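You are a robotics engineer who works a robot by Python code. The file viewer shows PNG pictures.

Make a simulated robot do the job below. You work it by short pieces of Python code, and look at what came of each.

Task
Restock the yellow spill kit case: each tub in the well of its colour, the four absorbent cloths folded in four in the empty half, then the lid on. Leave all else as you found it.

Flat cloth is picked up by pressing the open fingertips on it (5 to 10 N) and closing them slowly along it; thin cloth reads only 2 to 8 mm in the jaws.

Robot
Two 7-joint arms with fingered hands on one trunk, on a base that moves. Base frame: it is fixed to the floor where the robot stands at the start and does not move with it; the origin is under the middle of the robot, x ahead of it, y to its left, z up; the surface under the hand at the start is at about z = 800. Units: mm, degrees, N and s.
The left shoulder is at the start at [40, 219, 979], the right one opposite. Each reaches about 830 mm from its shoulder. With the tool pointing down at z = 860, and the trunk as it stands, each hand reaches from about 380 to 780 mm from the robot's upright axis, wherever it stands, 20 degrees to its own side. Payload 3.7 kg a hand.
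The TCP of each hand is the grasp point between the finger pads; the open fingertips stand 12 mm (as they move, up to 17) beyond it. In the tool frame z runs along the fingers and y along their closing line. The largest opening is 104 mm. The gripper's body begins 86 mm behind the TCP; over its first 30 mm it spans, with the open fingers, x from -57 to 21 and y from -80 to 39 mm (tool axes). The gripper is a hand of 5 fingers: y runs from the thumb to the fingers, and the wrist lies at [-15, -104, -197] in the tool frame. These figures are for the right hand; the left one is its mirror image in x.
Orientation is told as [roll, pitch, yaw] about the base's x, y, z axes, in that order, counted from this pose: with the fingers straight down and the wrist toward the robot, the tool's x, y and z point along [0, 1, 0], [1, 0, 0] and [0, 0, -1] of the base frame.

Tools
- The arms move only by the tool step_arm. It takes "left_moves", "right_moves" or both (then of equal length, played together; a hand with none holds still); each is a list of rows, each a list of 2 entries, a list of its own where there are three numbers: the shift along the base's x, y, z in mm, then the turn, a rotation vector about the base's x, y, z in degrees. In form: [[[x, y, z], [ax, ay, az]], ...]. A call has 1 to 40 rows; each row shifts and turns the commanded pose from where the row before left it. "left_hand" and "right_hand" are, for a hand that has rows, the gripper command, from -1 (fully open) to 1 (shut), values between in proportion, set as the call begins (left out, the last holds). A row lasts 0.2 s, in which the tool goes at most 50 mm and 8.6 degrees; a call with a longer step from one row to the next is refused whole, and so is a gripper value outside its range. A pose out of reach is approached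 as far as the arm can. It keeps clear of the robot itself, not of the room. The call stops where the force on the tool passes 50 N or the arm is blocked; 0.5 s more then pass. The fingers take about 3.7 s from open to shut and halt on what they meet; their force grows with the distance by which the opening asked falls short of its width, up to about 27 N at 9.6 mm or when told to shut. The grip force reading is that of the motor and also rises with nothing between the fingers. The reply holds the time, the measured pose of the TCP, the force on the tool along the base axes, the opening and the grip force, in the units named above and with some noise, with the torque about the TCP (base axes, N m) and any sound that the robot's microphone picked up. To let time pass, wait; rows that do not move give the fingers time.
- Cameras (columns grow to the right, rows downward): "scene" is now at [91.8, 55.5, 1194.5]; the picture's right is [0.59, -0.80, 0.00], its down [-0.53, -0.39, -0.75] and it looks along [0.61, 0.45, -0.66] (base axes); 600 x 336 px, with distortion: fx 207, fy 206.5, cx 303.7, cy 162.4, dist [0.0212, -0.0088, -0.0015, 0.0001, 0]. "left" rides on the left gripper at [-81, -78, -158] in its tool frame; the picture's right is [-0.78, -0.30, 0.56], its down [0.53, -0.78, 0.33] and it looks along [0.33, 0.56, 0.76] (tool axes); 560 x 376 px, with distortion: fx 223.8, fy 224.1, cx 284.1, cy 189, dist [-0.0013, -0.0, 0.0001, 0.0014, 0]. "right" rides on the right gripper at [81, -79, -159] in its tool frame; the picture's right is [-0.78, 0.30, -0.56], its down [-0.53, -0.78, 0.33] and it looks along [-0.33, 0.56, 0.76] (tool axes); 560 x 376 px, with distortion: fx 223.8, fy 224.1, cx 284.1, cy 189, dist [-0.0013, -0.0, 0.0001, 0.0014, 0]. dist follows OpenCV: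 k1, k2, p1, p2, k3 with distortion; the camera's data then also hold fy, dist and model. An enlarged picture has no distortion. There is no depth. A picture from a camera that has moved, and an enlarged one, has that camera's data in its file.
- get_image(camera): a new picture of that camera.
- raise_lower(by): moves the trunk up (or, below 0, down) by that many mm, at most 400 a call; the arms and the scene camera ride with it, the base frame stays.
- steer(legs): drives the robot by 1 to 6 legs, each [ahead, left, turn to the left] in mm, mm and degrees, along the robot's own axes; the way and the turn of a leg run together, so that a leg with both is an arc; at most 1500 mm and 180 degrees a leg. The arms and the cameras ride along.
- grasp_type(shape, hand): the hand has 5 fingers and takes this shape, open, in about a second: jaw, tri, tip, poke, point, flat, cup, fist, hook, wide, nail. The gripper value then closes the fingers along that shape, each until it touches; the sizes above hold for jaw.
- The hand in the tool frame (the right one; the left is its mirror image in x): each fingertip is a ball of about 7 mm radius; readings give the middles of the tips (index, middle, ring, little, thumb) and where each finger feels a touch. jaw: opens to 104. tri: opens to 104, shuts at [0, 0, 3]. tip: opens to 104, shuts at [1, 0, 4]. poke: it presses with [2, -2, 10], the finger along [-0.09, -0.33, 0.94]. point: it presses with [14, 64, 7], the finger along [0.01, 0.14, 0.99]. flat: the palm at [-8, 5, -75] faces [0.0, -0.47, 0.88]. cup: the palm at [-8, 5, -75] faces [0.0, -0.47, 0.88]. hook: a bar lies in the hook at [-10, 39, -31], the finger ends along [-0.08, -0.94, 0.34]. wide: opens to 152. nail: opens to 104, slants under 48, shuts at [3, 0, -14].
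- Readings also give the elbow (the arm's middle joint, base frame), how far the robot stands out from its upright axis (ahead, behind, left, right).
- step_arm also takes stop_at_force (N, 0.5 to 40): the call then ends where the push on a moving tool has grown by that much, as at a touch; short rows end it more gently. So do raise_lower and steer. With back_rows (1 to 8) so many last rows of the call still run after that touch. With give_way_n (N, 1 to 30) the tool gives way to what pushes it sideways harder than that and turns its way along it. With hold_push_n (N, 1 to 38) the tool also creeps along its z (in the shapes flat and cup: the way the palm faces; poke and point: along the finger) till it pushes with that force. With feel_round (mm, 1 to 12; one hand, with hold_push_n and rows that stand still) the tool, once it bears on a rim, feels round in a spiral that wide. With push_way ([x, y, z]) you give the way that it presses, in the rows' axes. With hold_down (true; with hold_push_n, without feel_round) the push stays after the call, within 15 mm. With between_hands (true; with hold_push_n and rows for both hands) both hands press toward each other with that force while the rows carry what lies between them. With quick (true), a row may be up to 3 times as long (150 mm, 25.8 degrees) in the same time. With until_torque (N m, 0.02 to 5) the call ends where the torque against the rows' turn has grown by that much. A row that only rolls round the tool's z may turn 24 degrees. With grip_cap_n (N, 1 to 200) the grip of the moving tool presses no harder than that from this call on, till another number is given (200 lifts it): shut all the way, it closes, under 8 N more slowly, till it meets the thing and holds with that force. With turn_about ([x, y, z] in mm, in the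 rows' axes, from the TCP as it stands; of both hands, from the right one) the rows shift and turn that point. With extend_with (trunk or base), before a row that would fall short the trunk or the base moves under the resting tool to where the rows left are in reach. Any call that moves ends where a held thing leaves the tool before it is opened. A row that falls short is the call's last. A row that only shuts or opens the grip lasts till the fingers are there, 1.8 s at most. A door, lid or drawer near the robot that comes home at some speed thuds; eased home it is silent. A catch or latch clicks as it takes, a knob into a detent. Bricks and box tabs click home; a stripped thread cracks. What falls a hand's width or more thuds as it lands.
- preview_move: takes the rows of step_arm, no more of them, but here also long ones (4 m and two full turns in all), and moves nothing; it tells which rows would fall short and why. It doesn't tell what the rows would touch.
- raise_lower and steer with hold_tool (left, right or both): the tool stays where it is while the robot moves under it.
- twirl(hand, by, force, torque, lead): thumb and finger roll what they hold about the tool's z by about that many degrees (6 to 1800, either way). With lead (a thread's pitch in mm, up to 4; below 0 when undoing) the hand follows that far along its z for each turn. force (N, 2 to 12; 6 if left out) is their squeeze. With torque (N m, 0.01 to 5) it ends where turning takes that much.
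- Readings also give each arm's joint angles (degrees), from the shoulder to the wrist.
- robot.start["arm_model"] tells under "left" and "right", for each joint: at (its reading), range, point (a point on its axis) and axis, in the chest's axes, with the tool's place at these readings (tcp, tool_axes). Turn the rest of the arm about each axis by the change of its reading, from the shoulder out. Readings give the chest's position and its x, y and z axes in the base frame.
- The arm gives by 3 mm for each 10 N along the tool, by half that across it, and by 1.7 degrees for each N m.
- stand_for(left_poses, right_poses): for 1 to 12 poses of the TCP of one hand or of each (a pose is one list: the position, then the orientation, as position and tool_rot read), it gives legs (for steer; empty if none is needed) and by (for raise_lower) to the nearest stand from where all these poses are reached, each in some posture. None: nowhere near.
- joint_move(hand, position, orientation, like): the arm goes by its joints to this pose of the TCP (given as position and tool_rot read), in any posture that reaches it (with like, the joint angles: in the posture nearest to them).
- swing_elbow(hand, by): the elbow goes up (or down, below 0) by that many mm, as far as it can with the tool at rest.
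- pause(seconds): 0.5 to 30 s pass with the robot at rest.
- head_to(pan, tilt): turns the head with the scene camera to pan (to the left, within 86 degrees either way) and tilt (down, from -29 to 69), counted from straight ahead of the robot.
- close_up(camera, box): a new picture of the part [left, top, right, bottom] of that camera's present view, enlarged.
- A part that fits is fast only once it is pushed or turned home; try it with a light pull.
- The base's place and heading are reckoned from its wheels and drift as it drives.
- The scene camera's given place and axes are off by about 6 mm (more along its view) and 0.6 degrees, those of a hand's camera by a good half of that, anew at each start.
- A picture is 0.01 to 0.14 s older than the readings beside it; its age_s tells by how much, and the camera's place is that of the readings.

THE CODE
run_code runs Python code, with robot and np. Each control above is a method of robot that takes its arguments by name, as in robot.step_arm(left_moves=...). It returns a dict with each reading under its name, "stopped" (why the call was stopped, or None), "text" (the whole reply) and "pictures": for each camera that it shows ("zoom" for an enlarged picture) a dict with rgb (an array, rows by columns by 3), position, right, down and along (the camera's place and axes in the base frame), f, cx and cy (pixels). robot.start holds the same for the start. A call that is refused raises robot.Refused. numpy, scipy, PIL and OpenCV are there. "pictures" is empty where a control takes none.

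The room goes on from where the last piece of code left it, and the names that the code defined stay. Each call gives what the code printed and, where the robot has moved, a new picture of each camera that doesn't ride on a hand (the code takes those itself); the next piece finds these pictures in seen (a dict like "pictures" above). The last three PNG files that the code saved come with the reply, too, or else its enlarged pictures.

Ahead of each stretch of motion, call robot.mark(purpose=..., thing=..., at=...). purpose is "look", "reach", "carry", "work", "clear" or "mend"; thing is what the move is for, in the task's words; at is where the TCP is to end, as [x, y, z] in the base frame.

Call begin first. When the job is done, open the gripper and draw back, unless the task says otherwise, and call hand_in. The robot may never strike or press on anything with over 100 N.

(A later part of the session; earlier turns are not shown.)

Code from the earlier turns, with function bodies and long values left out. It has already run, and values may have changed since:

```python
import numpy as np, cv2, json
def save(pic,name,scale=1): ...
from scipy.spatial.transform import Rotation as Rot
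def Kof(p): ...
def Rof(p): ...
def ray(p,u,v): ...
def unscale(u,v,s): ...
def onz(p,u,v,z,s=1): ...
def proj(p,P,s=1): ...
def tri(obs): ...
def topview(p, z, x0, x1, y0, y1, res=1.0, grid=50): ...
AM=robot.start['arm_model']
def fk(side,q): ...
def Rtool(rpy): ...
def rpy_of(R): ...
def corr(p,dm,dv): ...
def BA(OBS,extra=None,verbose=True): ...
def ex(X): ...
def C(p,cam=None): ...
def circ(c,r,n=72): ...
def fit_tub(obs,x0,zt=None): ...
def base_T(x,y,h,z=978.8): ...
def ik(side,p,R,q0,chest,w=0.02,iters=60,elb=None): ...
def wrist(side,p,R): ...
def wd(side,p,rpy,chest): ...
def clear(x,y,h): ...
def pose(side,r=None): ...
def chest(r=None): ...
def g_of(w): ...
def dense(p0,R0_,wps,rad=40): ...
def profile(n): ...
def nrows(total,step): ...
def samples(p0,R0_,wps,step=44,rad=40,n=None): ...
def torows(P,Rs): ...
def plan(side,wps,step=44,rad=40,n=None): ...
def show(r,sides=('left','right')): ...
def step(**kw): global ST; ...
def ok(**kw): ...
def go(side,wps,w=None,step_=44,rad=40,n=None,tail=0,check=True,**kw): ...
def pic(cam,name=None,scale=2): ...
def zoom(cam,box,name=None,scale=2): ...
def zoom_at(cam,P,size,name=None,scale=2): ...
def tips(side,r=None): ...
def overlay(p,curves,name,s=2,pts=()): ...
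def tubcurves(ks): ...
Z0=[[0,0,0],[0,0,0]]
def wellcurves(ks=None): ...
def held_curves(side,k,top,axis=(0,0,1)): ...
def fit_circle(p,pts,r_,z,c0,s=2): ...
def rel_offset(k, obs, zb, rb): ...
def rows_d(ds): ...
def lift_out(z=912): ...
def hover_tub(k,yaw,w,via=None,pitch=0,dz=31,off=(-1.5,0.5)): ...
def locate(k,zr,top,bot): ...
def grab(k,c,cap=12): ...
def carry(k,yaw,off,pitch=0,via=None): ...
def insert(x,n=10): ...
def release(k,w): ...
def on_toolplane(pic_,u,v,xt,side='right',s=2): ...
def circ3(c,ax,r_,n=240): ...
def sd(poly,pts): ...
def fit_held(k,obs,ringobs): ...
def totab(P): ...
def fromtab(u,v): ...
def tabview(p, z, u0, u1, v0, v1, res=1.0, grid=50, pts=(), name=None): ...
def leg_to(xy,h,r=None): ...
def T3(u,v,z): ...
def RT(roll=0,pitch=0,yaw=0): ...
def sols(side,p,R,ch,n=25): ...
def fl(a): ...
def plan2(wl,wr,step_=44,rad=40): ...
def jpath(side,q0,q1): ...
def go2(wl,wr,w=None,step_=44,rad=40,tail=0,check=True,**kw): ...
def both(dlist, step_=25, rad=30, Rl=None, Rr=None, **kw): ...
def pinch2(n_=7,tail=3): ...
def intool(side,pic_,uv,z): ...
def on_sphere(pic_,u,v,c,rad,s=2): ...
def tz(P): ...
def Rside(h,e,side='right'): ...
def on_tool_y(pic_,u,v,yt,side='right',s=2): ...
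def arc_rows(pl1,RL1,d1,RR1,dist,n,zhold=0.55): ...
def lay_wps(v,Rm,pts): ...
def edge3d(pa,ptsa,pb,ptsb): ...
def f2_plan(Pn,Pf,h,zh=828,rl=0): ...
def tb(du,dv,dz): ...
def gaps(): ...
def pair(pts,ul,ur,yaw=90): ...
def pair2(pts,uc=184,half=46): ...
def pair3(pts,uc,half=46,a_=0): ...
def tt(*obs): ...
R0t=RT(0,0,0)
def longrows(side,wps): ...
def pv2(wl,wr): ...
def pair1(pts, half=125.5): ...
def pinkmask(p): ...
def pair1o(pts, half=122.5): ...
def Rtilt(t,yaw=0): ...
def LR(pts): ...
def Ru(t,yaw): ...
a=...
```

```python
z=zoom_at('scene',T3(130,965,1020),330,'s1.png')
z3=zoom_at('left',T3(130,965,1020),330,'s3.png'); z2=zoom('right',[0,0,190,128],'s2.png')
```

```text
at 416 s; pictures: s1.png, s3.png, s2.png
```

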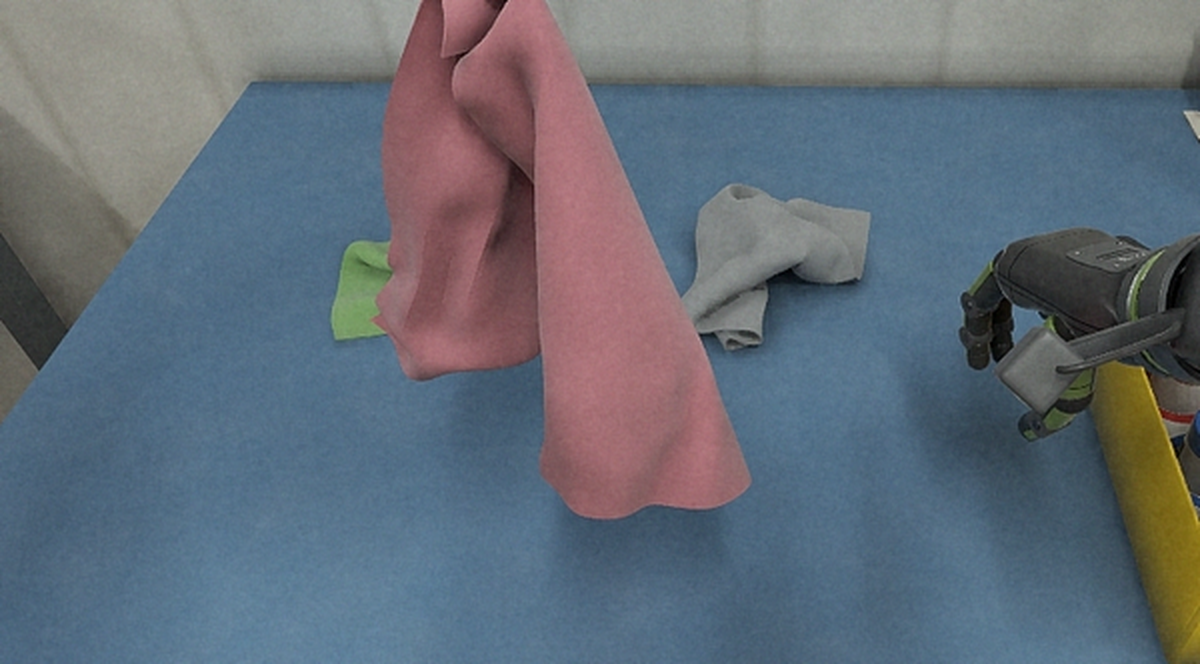

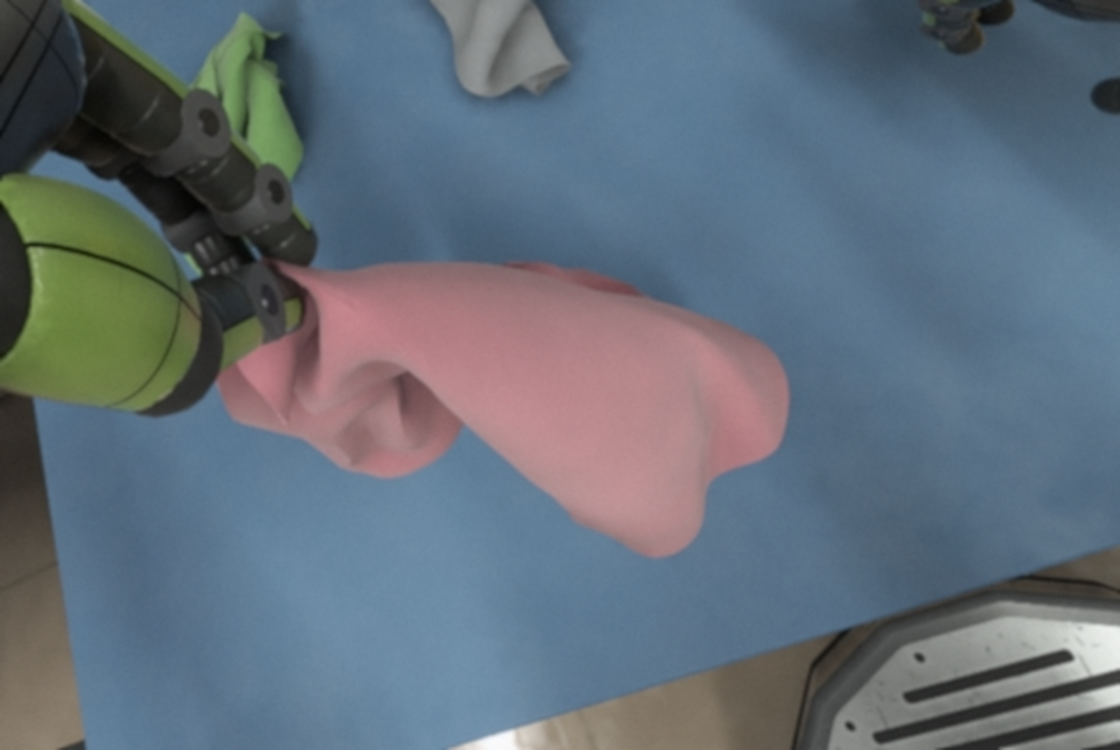

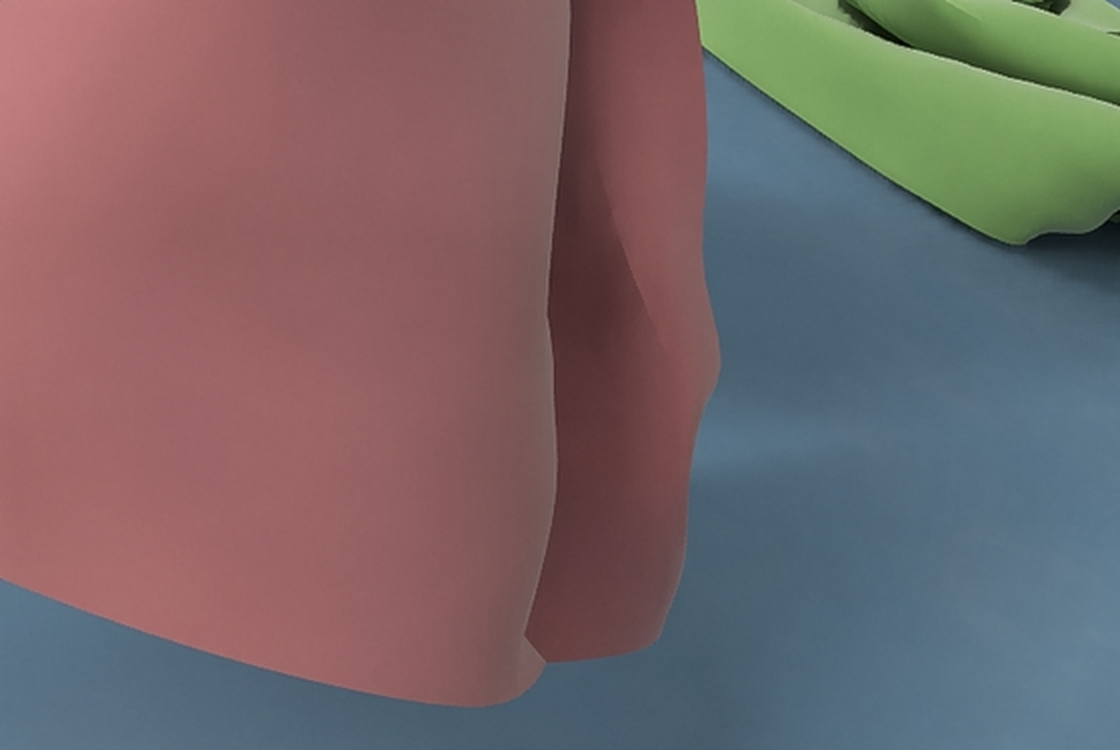

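```python
pl=pose('left')[0]
for a,b in [((600,518),(655,556)),((735,498),(787,420)),((541,460),(572,515)),((660,505),(712,480)),((535,180),(415,375)),((455,75),(305,405)),((443,57),(285,422)),((415,379),(385,476))]:
    X=tt((z,*a),(z3,*b)); print('   dist',np.linalg.norm(X-pl).round())
print(tz(onz(C(z2),480,707,940,2)),tz(onz(C(z2),650,650,880,2)))
```

```text
[ 64. 971. 957.] [6.9, 6.9] in right tool [254. -17. -24.]
   dist 258.0
[ 92. 902. 935.] [3.7, 3.7] in right tool [181. -18.  -1.]
   dist 284.0
[ 87. 995. 973.] [1.8, 1.8] in right tool [270.  15. -34.]
   dist 236.0
[ 82. 940. 943.] [3.7, 3.7] in right tool [220. -13.  -9.]
   dist 270.0
[ 133.  986. 1108.] [4.4, 4.4] in right tool [ 246.   77. -160.]
   dist 94.0
[ 126. 1004. 1160.] [1.3, 1.3] in right tool [ 265.   85. -212.]
   dist 50.0
[ 122. 1005. 1170.] [1.6, 1.6] in right tool [ 268.   83. -222.]
   dist 46.0
[ 128. 1063.  989.] [1.1, 1.1] in right tool [320.  77. -40.]
   dist 226.0
[108.3 877.3 940. ] [162.2 922.5 880. ]
at 416 s; pictures: none, as the robot has not moved
```

```python
Rs=Rside(60,15)
wl=[(T3(165,1000,1220),RT(0,0,58))]
wr=[(T3(120,770,985),Rot.from_matrix([pose('right')[1],Rs]).mean().as_matrix()),(T3(72,840,1005),Rs)]
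robot.mark(purpose='mend',thing='pink cloth',at=wr[-1][0].tolist())
a=plan2(wl,wr,36,40); print(len(a['left_moves'])); print(robot.preview_move(**a)['text'])
```

```text
16
right hand would fall short: row 12, 13, 14, 15, 16 (row 12: joint 4 at its end (1 is at the shoulder); short by 7.0 mm and 3.0 degrees; the last pose is in reach with the trunk moved by 50.0 mm; with extend_with the robot looks for a place from which the rows are in reach)
left fingertips at the last pose, as now bent (base frame): [[585.0, 903.0, 1218.0], [573.0, 915.0, 1217.0], [556.0, 922.0, 1286.0], [546.0, 929.0, 1292.0], [571.0, 902.0, 1218.0]]
right fingertips at the last pose, as now bent (base frame): [[479.0, 757.0, 1012.0], [476.0, 754.0, 996.0], [411.0, 727.0, 995.0], [405.0, 722.0, 986.0], [439.0, 788.0, 1004.0]]
at 416 s; pictures: scene
```

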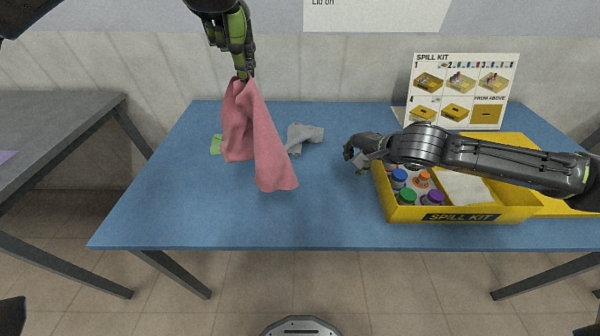

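```python
wl=[(T3(225,1000,1215),RT(0,0,58))]
wr=[(T3(150,775,980),Rot.from_matrix([pose('right')[1],Rs]).mean().as_matrix()),(T3(135,838,998),Rs)]
robot.mark(purpose='mend',thing='pink cloth',at=wr[-1][0].tolist())
go2(wl,wr,step_=32,rad=40,tail=4)
z=zoom_at('scene',T3(190,965,1020),380,'s1.png')
z3=zoom_at('left',T3(190,965,1020),330,'s3.png'); z2=pic('right','s2.png')
```

```text
t 420.6 stopped: None
  left [636.9, 896.3, 1215.3] [0.0, -0.2, 47.0] F [-0.4, 0.2, -0.5] w 0.0 gf 27.3 elb [402.1, 1074.9, 1351.1] q [131.1, 8.8, -108.9, 62.1, 93.5, -108.9, 98.8]
  right [518.0, 755.2, 997.9] [75.1, -0.3, -40.9] F [-0.2, 0.3, 1.0] w 37.3 gf 0.1 elb [186.0, 416.0, 985.2] q [42.9, 47.3, -66.9, 136.5, -10.8, -61.2, 150.0]
   ["left joints allow a turn about the tool's z of: [160.0, -30.0]", "right joints allow a turn about the tool's z of: [90.0, -70.0]"]
at 422 s; pictures: scene, s1.png, s3.png, s2.png
```

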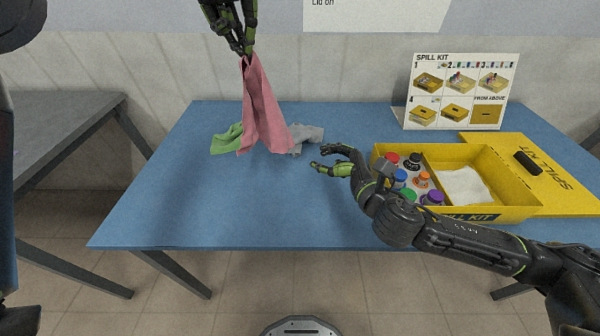

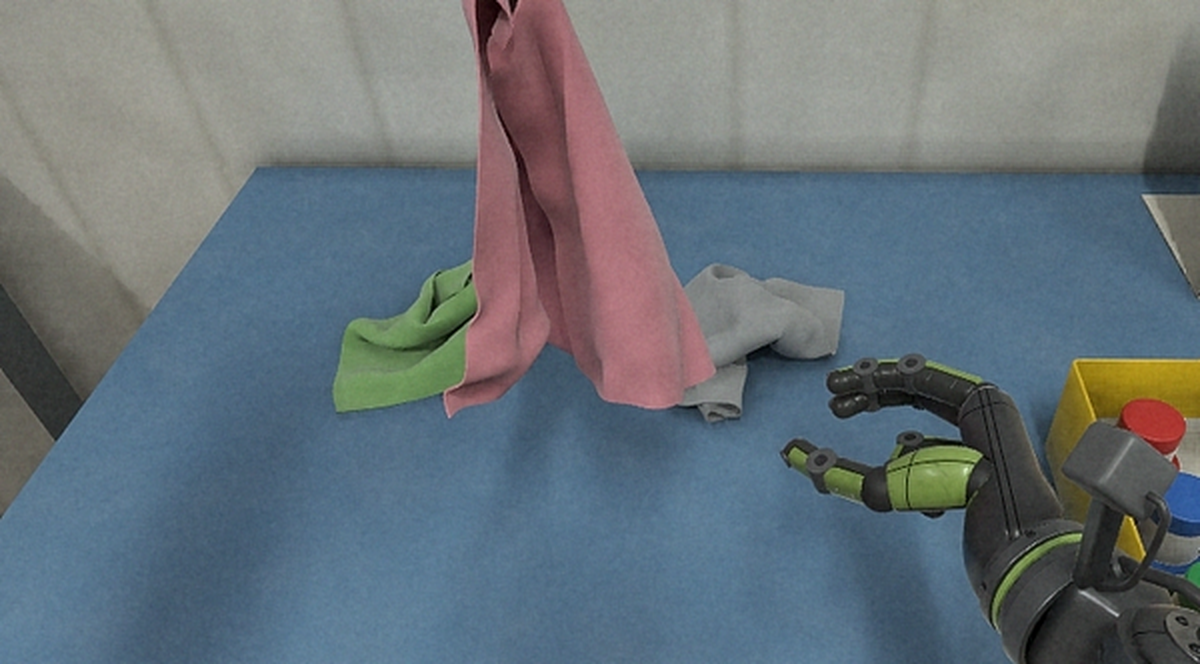

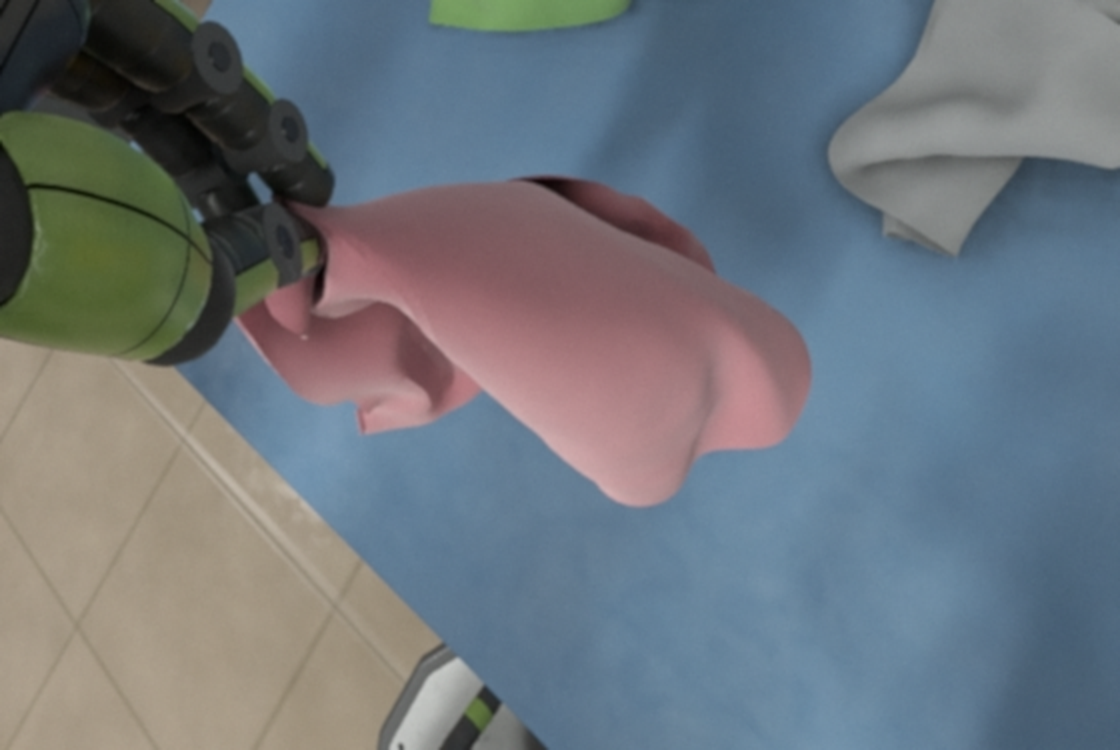

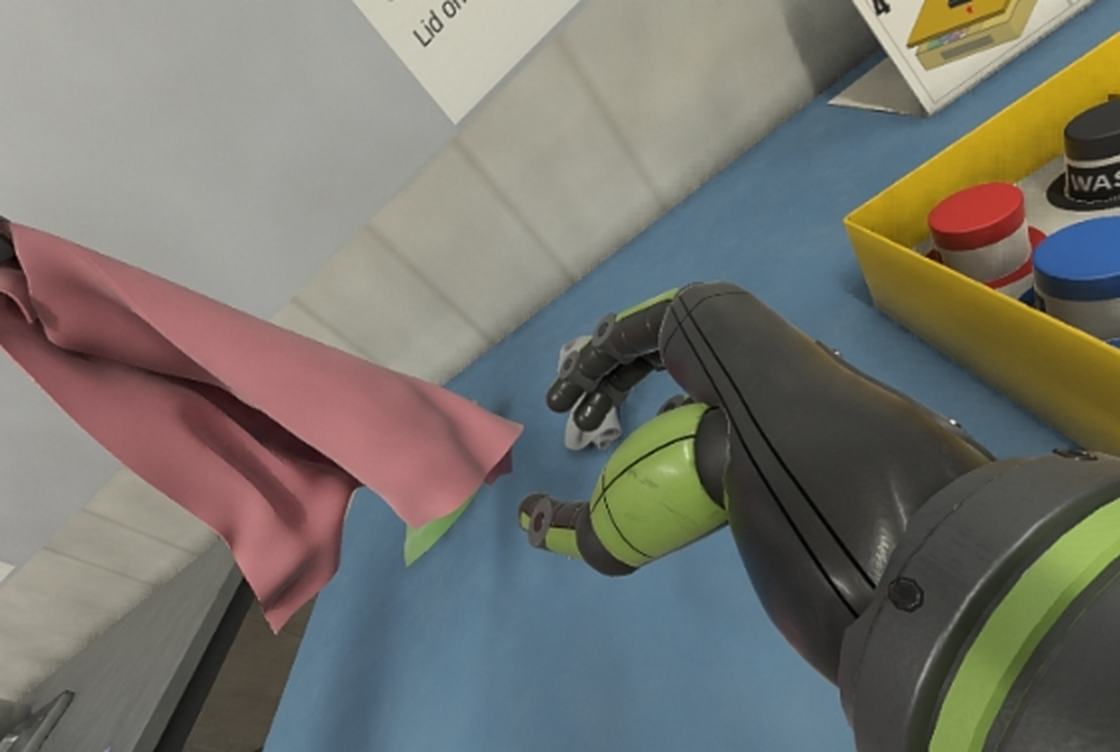

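```python
pl=pose('left')[0]
z=zoom_at('scene',T3(165,1020,985),170,'s1.png'); z2=zoom('right',[40,200,230,328],'s2.png'); z3=zoom_at('left',T3(165,1020,985),150,'s3.png')
```

```text
at 424 s; pictures: s1.png, s2.png, s3.png
```

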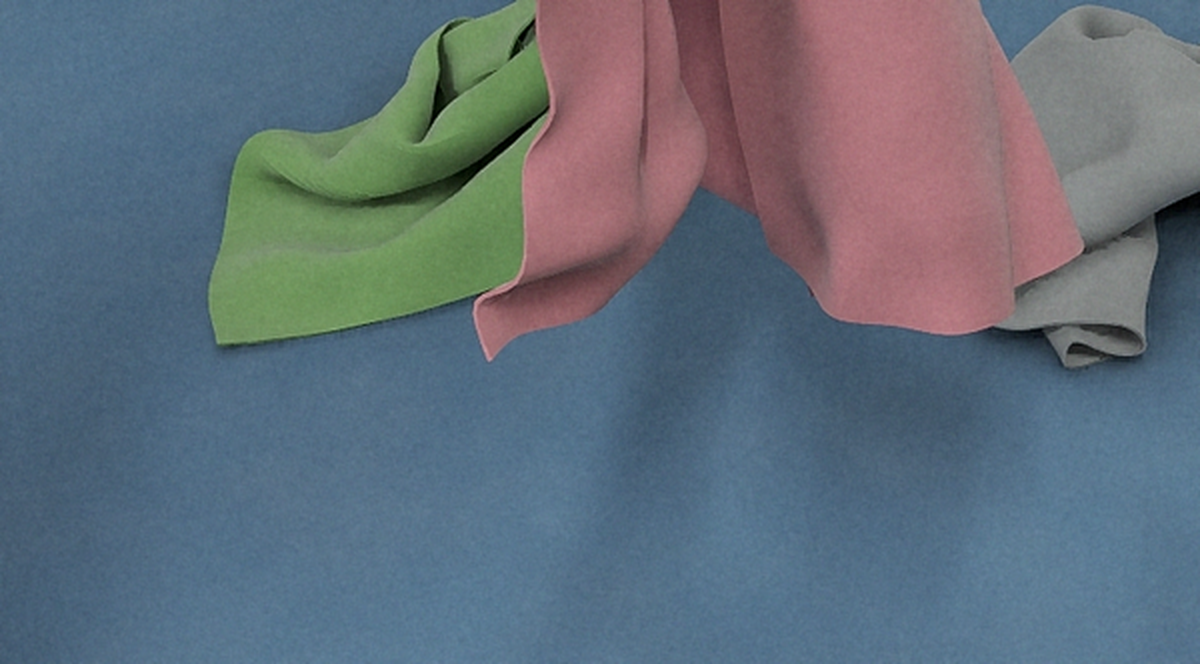

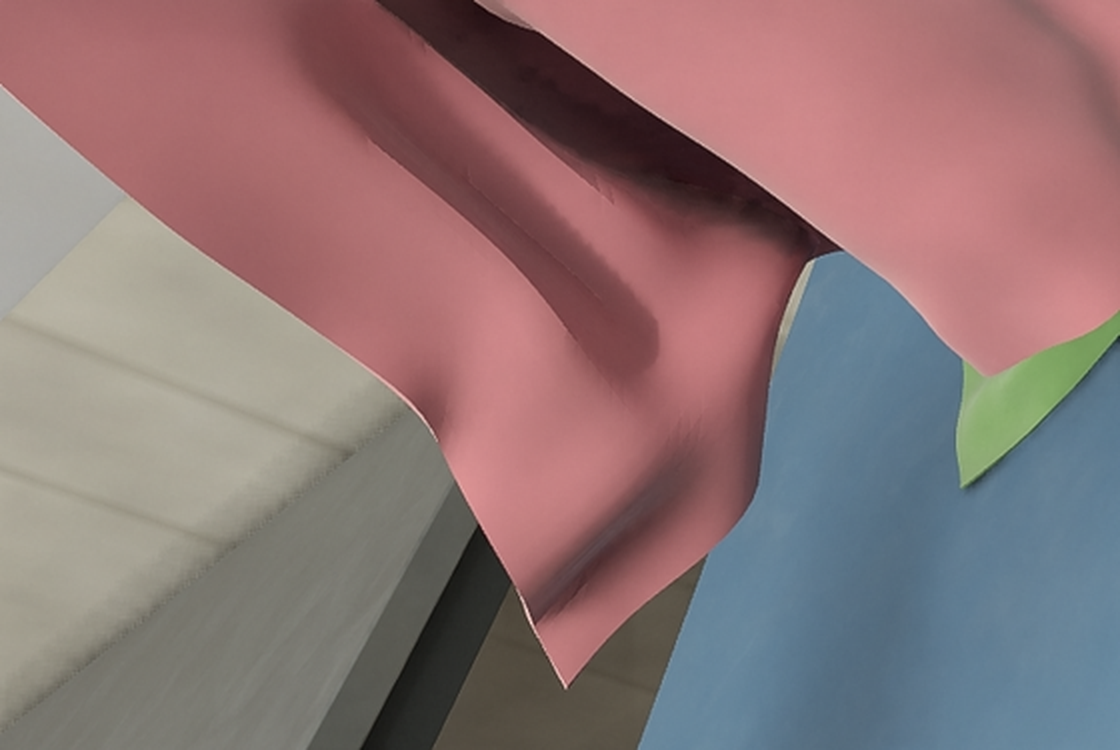

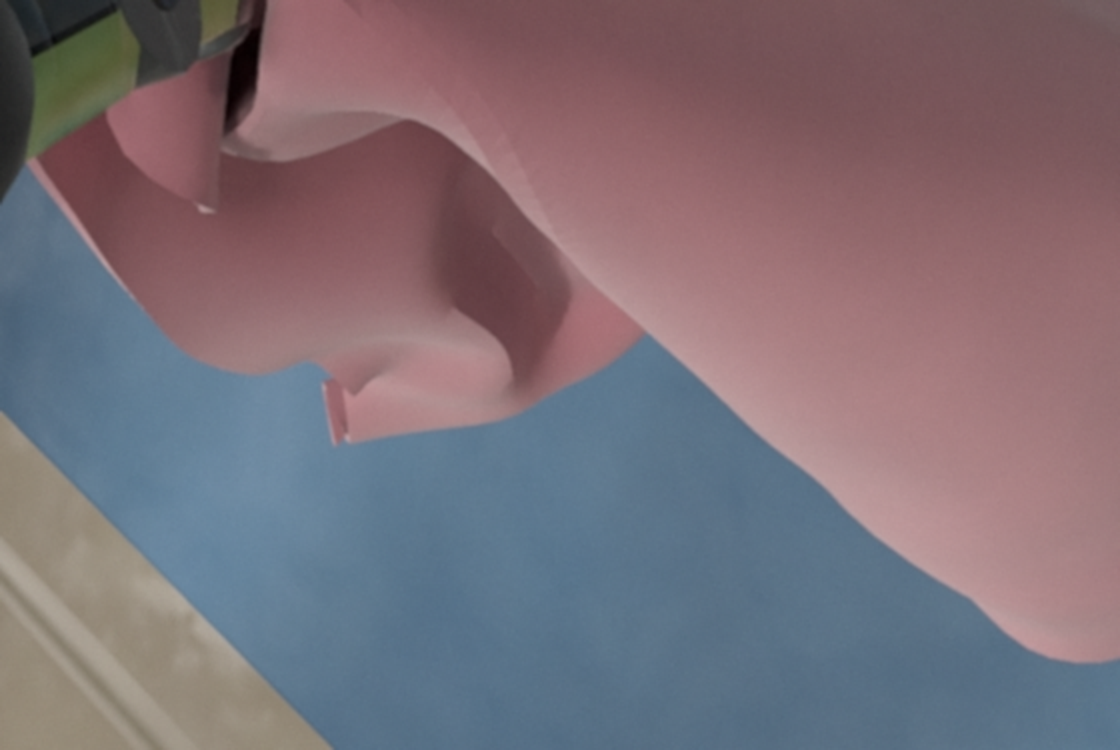

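```python
X=tt((z,490,361),(z2,566,688)); print(np.linalg.norm(X-pl))
print(edge3d(z,[(490,361),(510,338),(560,326),(603,308),(650,255),(700,190)],z2,[(566,688),(610,635),(660,590),(720,545),(752,505),(765,420),(780,320),(808,262)]))
print(edge3d(z,[(474,300),(520,277),(525,200),(530,150),(551,112),(540,40)],z2,[(566,688),(535,625),(515,585),(470,510),(437,440),(405,400),(330,340),(230,270),(125,192),(0,85)]))
```

```text
[ 135. 1036. 1004.] [0.3, 0.3] in right tool [ 51. -99. 163.]
232.27033850068483
[(array([ 135., 1036., 1004.]), 0.3), (array([ 146., 1034., 1001.]), 0.0), (array([ 153., 1025.,  999.]), 0.0), (array([ 166., 1018.,  992.]), 0.0), (array([ 178., 1007.,  999.]), 0.0), (array([ 191.,  995., 1009.]), 0.1)]
[(array([ 146., 1040., 1013.]), 0.0), (array([ 143., 1027., 1023.]), 0.0), (array([ 153., 1025., 1038.]), 0.1), (array([ 159., 1023., 1047.]), 0.0), (array([ 160., 1016., 1057.]), 0.0), (array([ 166., 1017., 1073.]), 0.0)]
at 424 s; pictures: none, as the robot has not moved
```

```python
def rot2(d,a): return Rot.from_euler('z',a,degrees=True).as_matrix()@np.array(d,float)
for (ul,vl,zl,yl,h,e) in [(225,1000,1215,84,22,15),(235,975,1195,88,22,15),(235,975,1195,100,30,15),(235,985,1185,110,40,15)]:
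    tg=np.array([ul,vl,zl])+rot2([-67,24,-203],yl-58); Rs2=Rside(h,e); P=T3(*tg)
    print((ul,vl,zl,yl,h,e),tg.round())
    a=dict(left_moves=longrows('left',[(T3(ul,vl,zl),RT(0,0,yl))]*2),right_moves=longrows('right',[(P-Rs2[:,2]*70,Rs2),(P,Rs2)]))
    print('  ',robot.preview_move(**a)['text'].split('\nleft fingertips')[0][:500])
print(AM['left']['range'] if 'range' in AM['left'] else AM['left'].keys())
```

```text
(225, 1000, 1215, 84, 22, 15) [ 154.  992. 1012.]
   every row is in reach
(235, 975, 1195, 88, 22, 15) [165. 962. 992.]
   every row is in reach
(235, 975, 1195, 100, 30, 15) [169. 948. 992.]
   left hand would fall short: row 1, 2 (row 1: joint 3, 6 at its end (1 is at the shoulder); short by 8.0 mm and 10.0 degrees; no clear posture reaches the last pose from here; it does with the base 100.0 mm ahead and 0.0 to the left; it does with the tool turned by [0.0, -30.0, 0.0] degrees about the base axes; with extend_with the robot looks for a place from which the rows are in reach)
(235, 985, 1185, 110, 40, 15) [175. 947. 982.]
   left hand would fall short: row 1, 2 (row 1: joint 3, 6 at its end (1 is at the shoulder); short by 12.0 mm and 18.0 degrees; no clear posture reaches the last pose from here; it does with the base 100.0 mm ahead and 0.0 to the left; it does with the tool turned by [5.0, -30.0, 0.0] degrees about the base axes; with extend_with the robot looks for a place from which the rows are in reach)
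[[-66.0, 170.0], [-23.0, 147.0], [-147.0, 147.0], [2.0, 144.0], [-164.0, 164.0], [-115.0, 115.0], [-172.0, 172.0]]
at 424 s; pictures: scene
```

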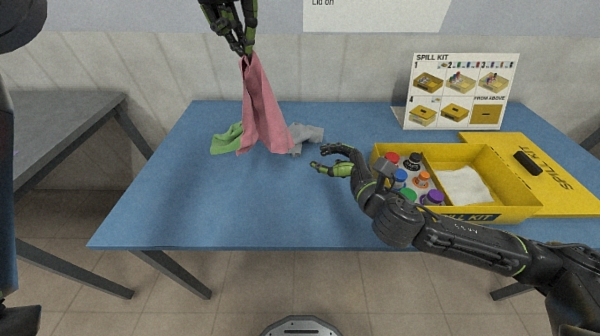

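```python
Rs2=Rside(22,15); tg=np.array([235,975,1195])+rot2([-67,24,-203],28); P=T3(*tg)
robot.mark(purpose='mend',thing='pink cloth',at=P.tolist())
go2([(T3(235,975,1195),RT(0,0,86))],[(T3(105,885,1004),Rside(42,15)),(P-Rs2[:,2]*72,Rs2)],step_=28,rad=40,tail=4)
robot.pause(seconds=0.5) if False else None
z=zoom_at('scene',P,200,'s1.png'); z2=zoom_at('right',P,200,'s2.png'); z3=zoom_at('left',P,200,'s3.png')
```

```text
t 427.3 stopped: None
  left [641.3, 871.0, 1195.2] [0.1, 0.2, 75.4] F [-0.6, 0.3, -0.1] w 0.0 gf 27.8 elb [387.0, 966.9, 1328.0] q [128.5, -12.0, -136.5, 32.0, 118.0, -115.2, 108.6]
  right [502.3, 859.7, 1010.8] [74.8, 0.0, -78.7] F [0.0, 0.4, 0.7] w 37.3 gf 0.0 elb [259.0, 678.0, 892.0] q [34.3, -5.6, -74.3, 117.1, -53.4, -115.3, 137.0]
   ["left joints allow a turn about the tool's z of: [190.0, 0.0]", "right joints allow a turn about the tool's z of: [10.0, -250.0]"]
at 428 s; pictures: scene, s1.png, s2.png, s3.png
```

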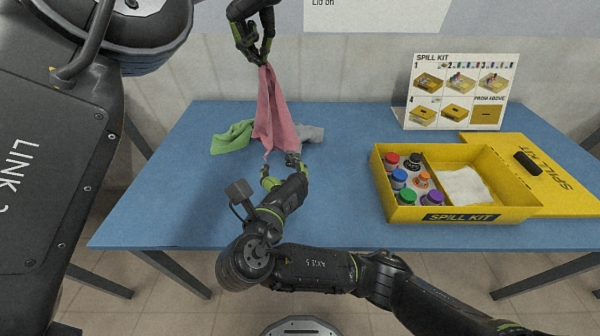

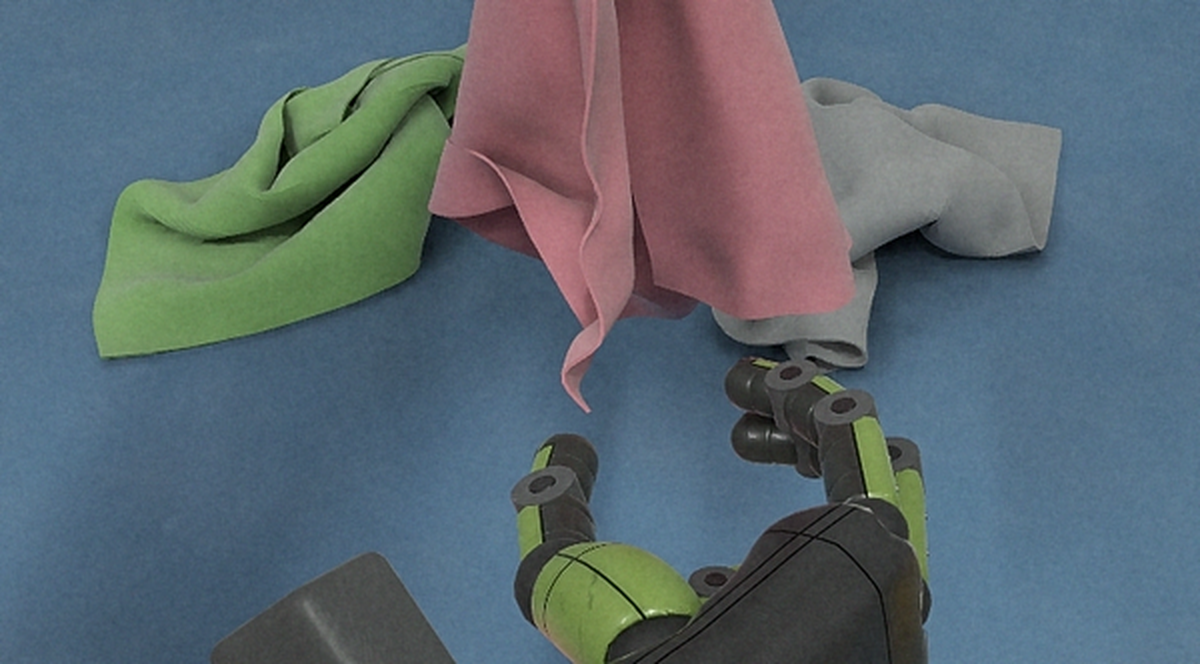

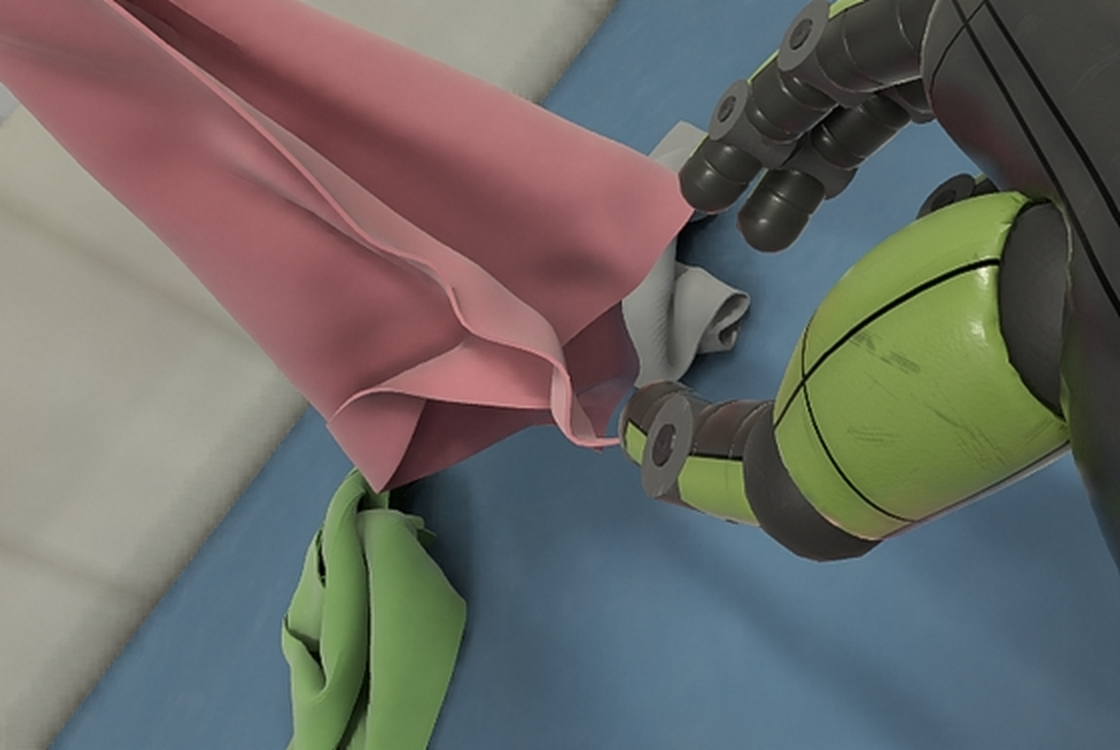

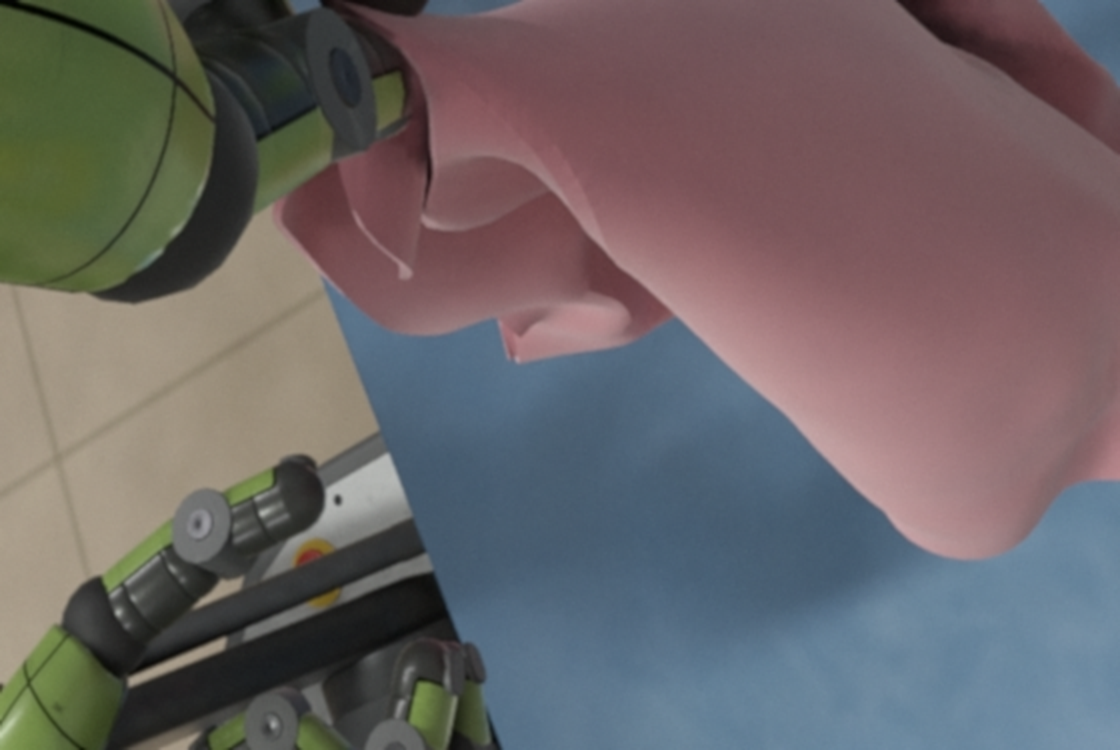

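```python
tt((z,590,411),(z3,517,361)); tt((z,590,411),(z2,622,440)); tt((z,563,378),(z2,580,443)); tt((z,601,322),(z2,562,368)); tt((z,582,250),(z2,468,332)); tt((z,600,205),(z2,450,283))
```

```text
[149. 972. 975.] [4.4, 4.4] in right tool [-19. -13.  65.]
[149. 968. 976.] [1.2, 1.2] in right tool [-19.  -9.  63.]
[155. 976. 982.] [0.1, 0.1] in right tool [-11. -14.  70.]
[169. 964. 991.] [0.8, 0.8] in right tool [-0.  2. 76.]
[ 175.  969. 1015.] [0.6, 0.6] in right tool [26.  0. 76.]
[ 185.  963. 1024.] [0.6, 0.6] in right tool [35. 10. 81.]
at 428 s; pictures: none, as the robot has not moved
```

```python
p,R=pose('right'); P=p+R@np.array([2,5,92])
go('right',[(p+R@np.array([1,-1,50]),None),(P,None)],step_=20,rad=20,tail=1)
z=zoom_at('scene',P,150,'s1.png'); z2=zoom_at('right',P,130,'s2.png')
step(right_moves=[Z0]*3,right_hand=1); gaps()
z3=zoom_at('right',P,130,'s3.png')
```

```text
t 430.2 stopped: None
  right [591.2, 872.0, 988.3] [74.7, 0.0, -78.9] F [-0.1, 0.3, 0.8] w 37.3 gf 0.0 elb [318.2, 661.1, 947.0] q [49.6, -4.7, -77.4, 98.9, -33.2, -110.3, 155.4]
   ["right joints allow a turn about the tool's z of: [40.0, -240.0]"]
t 433.3 stopped: None
  right [591.0, 872.0, 988.6] [74.7, 0.0, -78.8] F [-0.2, 0.4, 1.2] w 0.0 gf 27.2 elb [318.2, 661.1, 947.0] q [49.6, -4.7, -77.4, 98.9, -33.2, -110.3, 155.3]
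   ["right joints allow a turn about the tool's z of: [40.0, -240.0]"]
{'left': (np.float64(6.3), 27.1, [[-10.0, 2.2, 2.8], [8.8, -4.6, 1.6], [-1.0, -7.5, 3.2]]), 'right': (np.float64(6.8), 27.2, [[9.1, 1.2, 4.0], [-7.9, 1.7, 4.8], [0.3, -5.4, 3.3]])}
at 434 s; pictures: scene, s1.png, s2.png, s3.png
```

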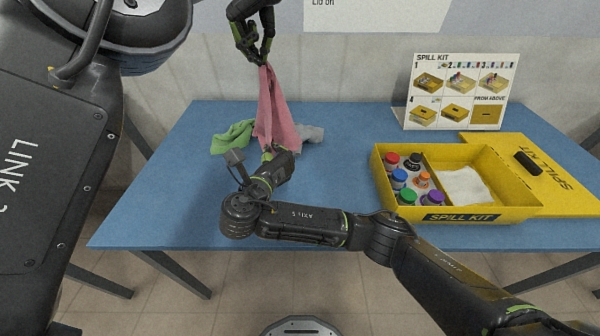

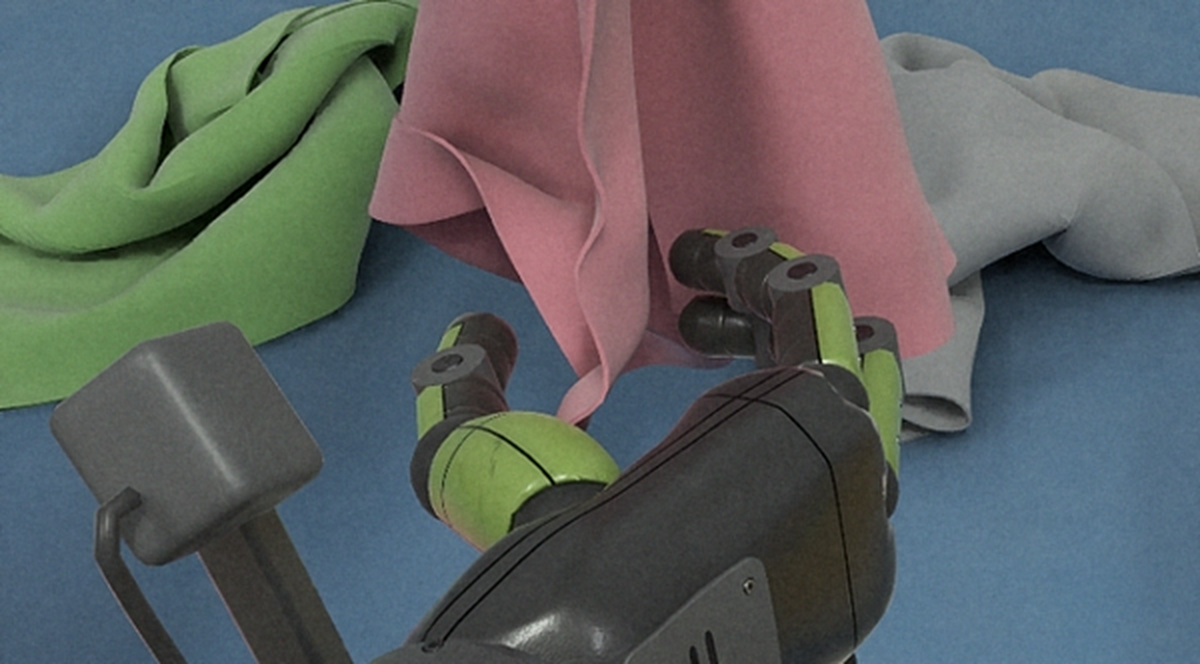

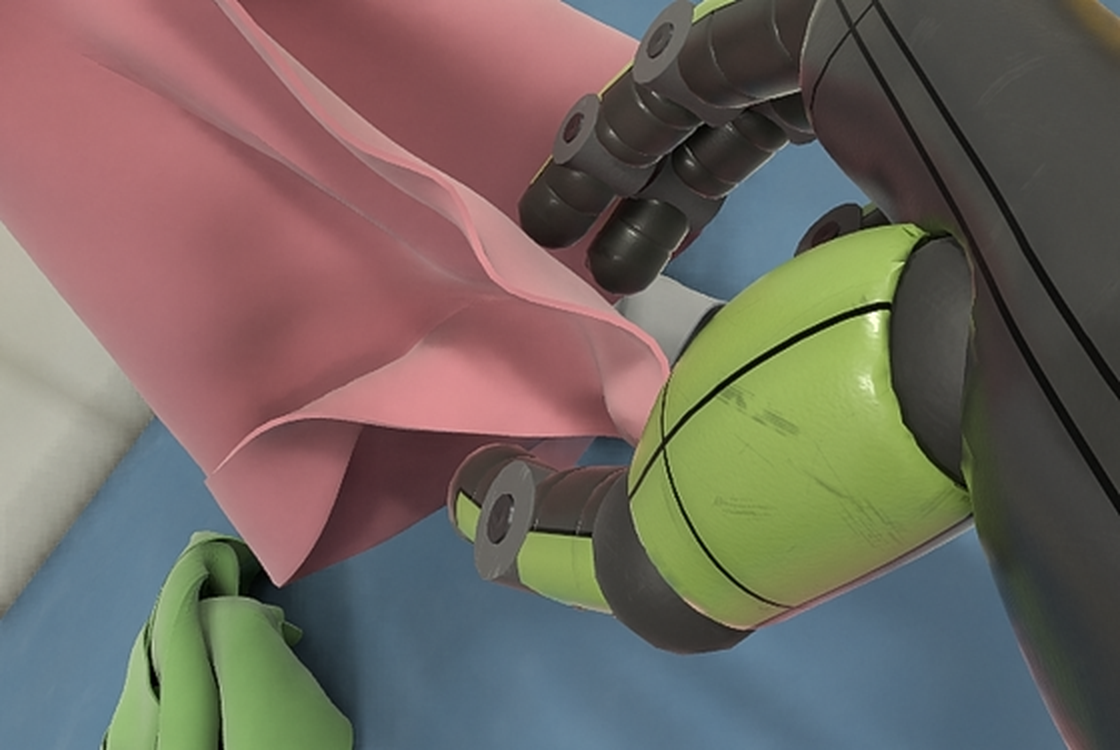

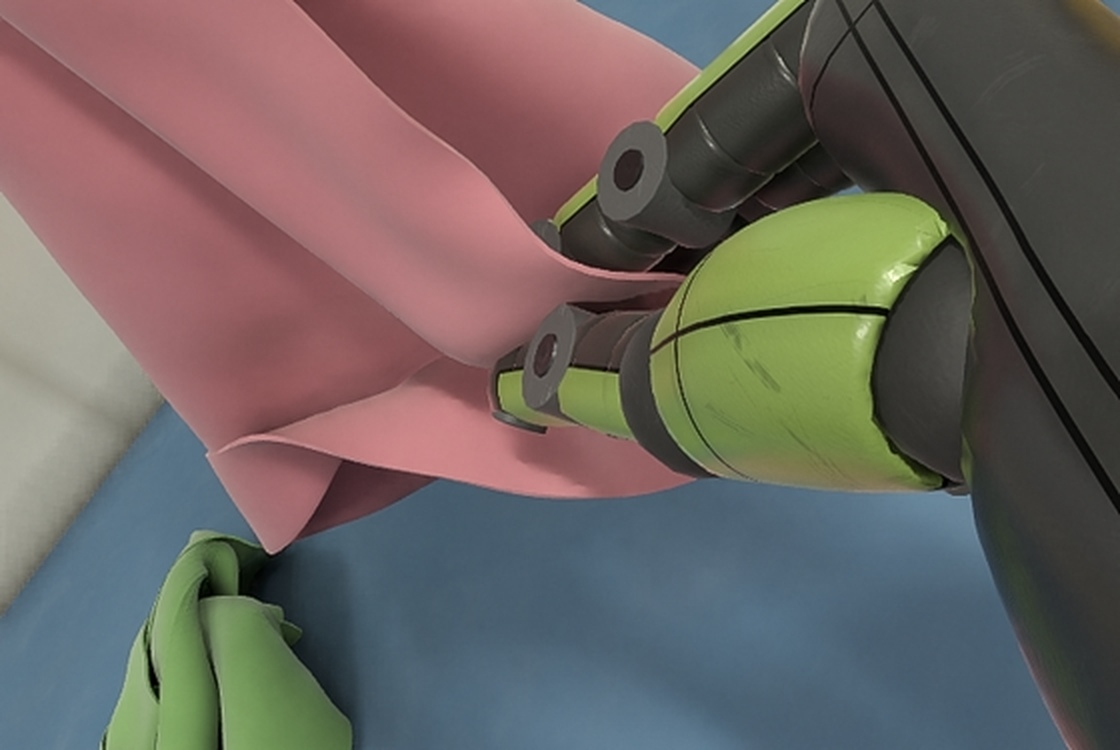

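```python
a=arc_rows(T3(170,990,1115),RT(0,0,-88),tb(0,-1,0),R0t,205,30)
robot.mark(purpose='mend',thing='pink cloth',at=T3(170,785,1115).tolist())
print(max(np.linalg.norm(r[1]) for r in a['left_moves']),max(np.linalg.norm(r[1]) for r in a['right_moves']))
for k in a: a[k]+=[Z0]*3
if ok(**a):
    step(**a); gaps()
    z=zoom_at('scene',T3(170,885,985),420,'s1.png'); z2=pic('right','s2.png'); z3=pic('left','s3.png')
```

```text
6.091010671473167 3.410906184579107
t 440.9 stopped: None
  left [581.2, 896.3, 1115.2] [0.0, -0.6, -99.0] F [-1.0, -4.2, -0.1] w 0.0 gf 27.5 elb [437.0, 1222.2, 1231.0] q [108.5, 38.2, -88.0, 81.1, 127.6, -77.1, -42.3]
  right [542.4, 697.1, 1116.0] [0.3, 0.1, -10.4] F [0.5, 4.1, -0.3] w 0.0 gf 27.2 elb [316.1, 465.0, 1184.8] q [96.0, 30.9, -65.0, 105.7, 66.5, -102.9, 65.5]
   ["left joints allow a turn about the tool's z of: [60.0, -210.0]", "right joints allow a turn about the tool's z of: [120.0, -140.0]"]
{'left': (np.float64(2.8), 27.5, [[-10.2, 2.9, 4.5], [10.2, -5.7, 1.4], [0.2, -4.2, 2.2]]), 'right': (np.float64(5.4), 27.2, [[10.5, 2.5, 4.4], [-7.9, 1.7, 4.8], [1.4, -3.3, 3.8]])}
at 441 s; pictures: scene, s1.png, s2.png, s3.png
```

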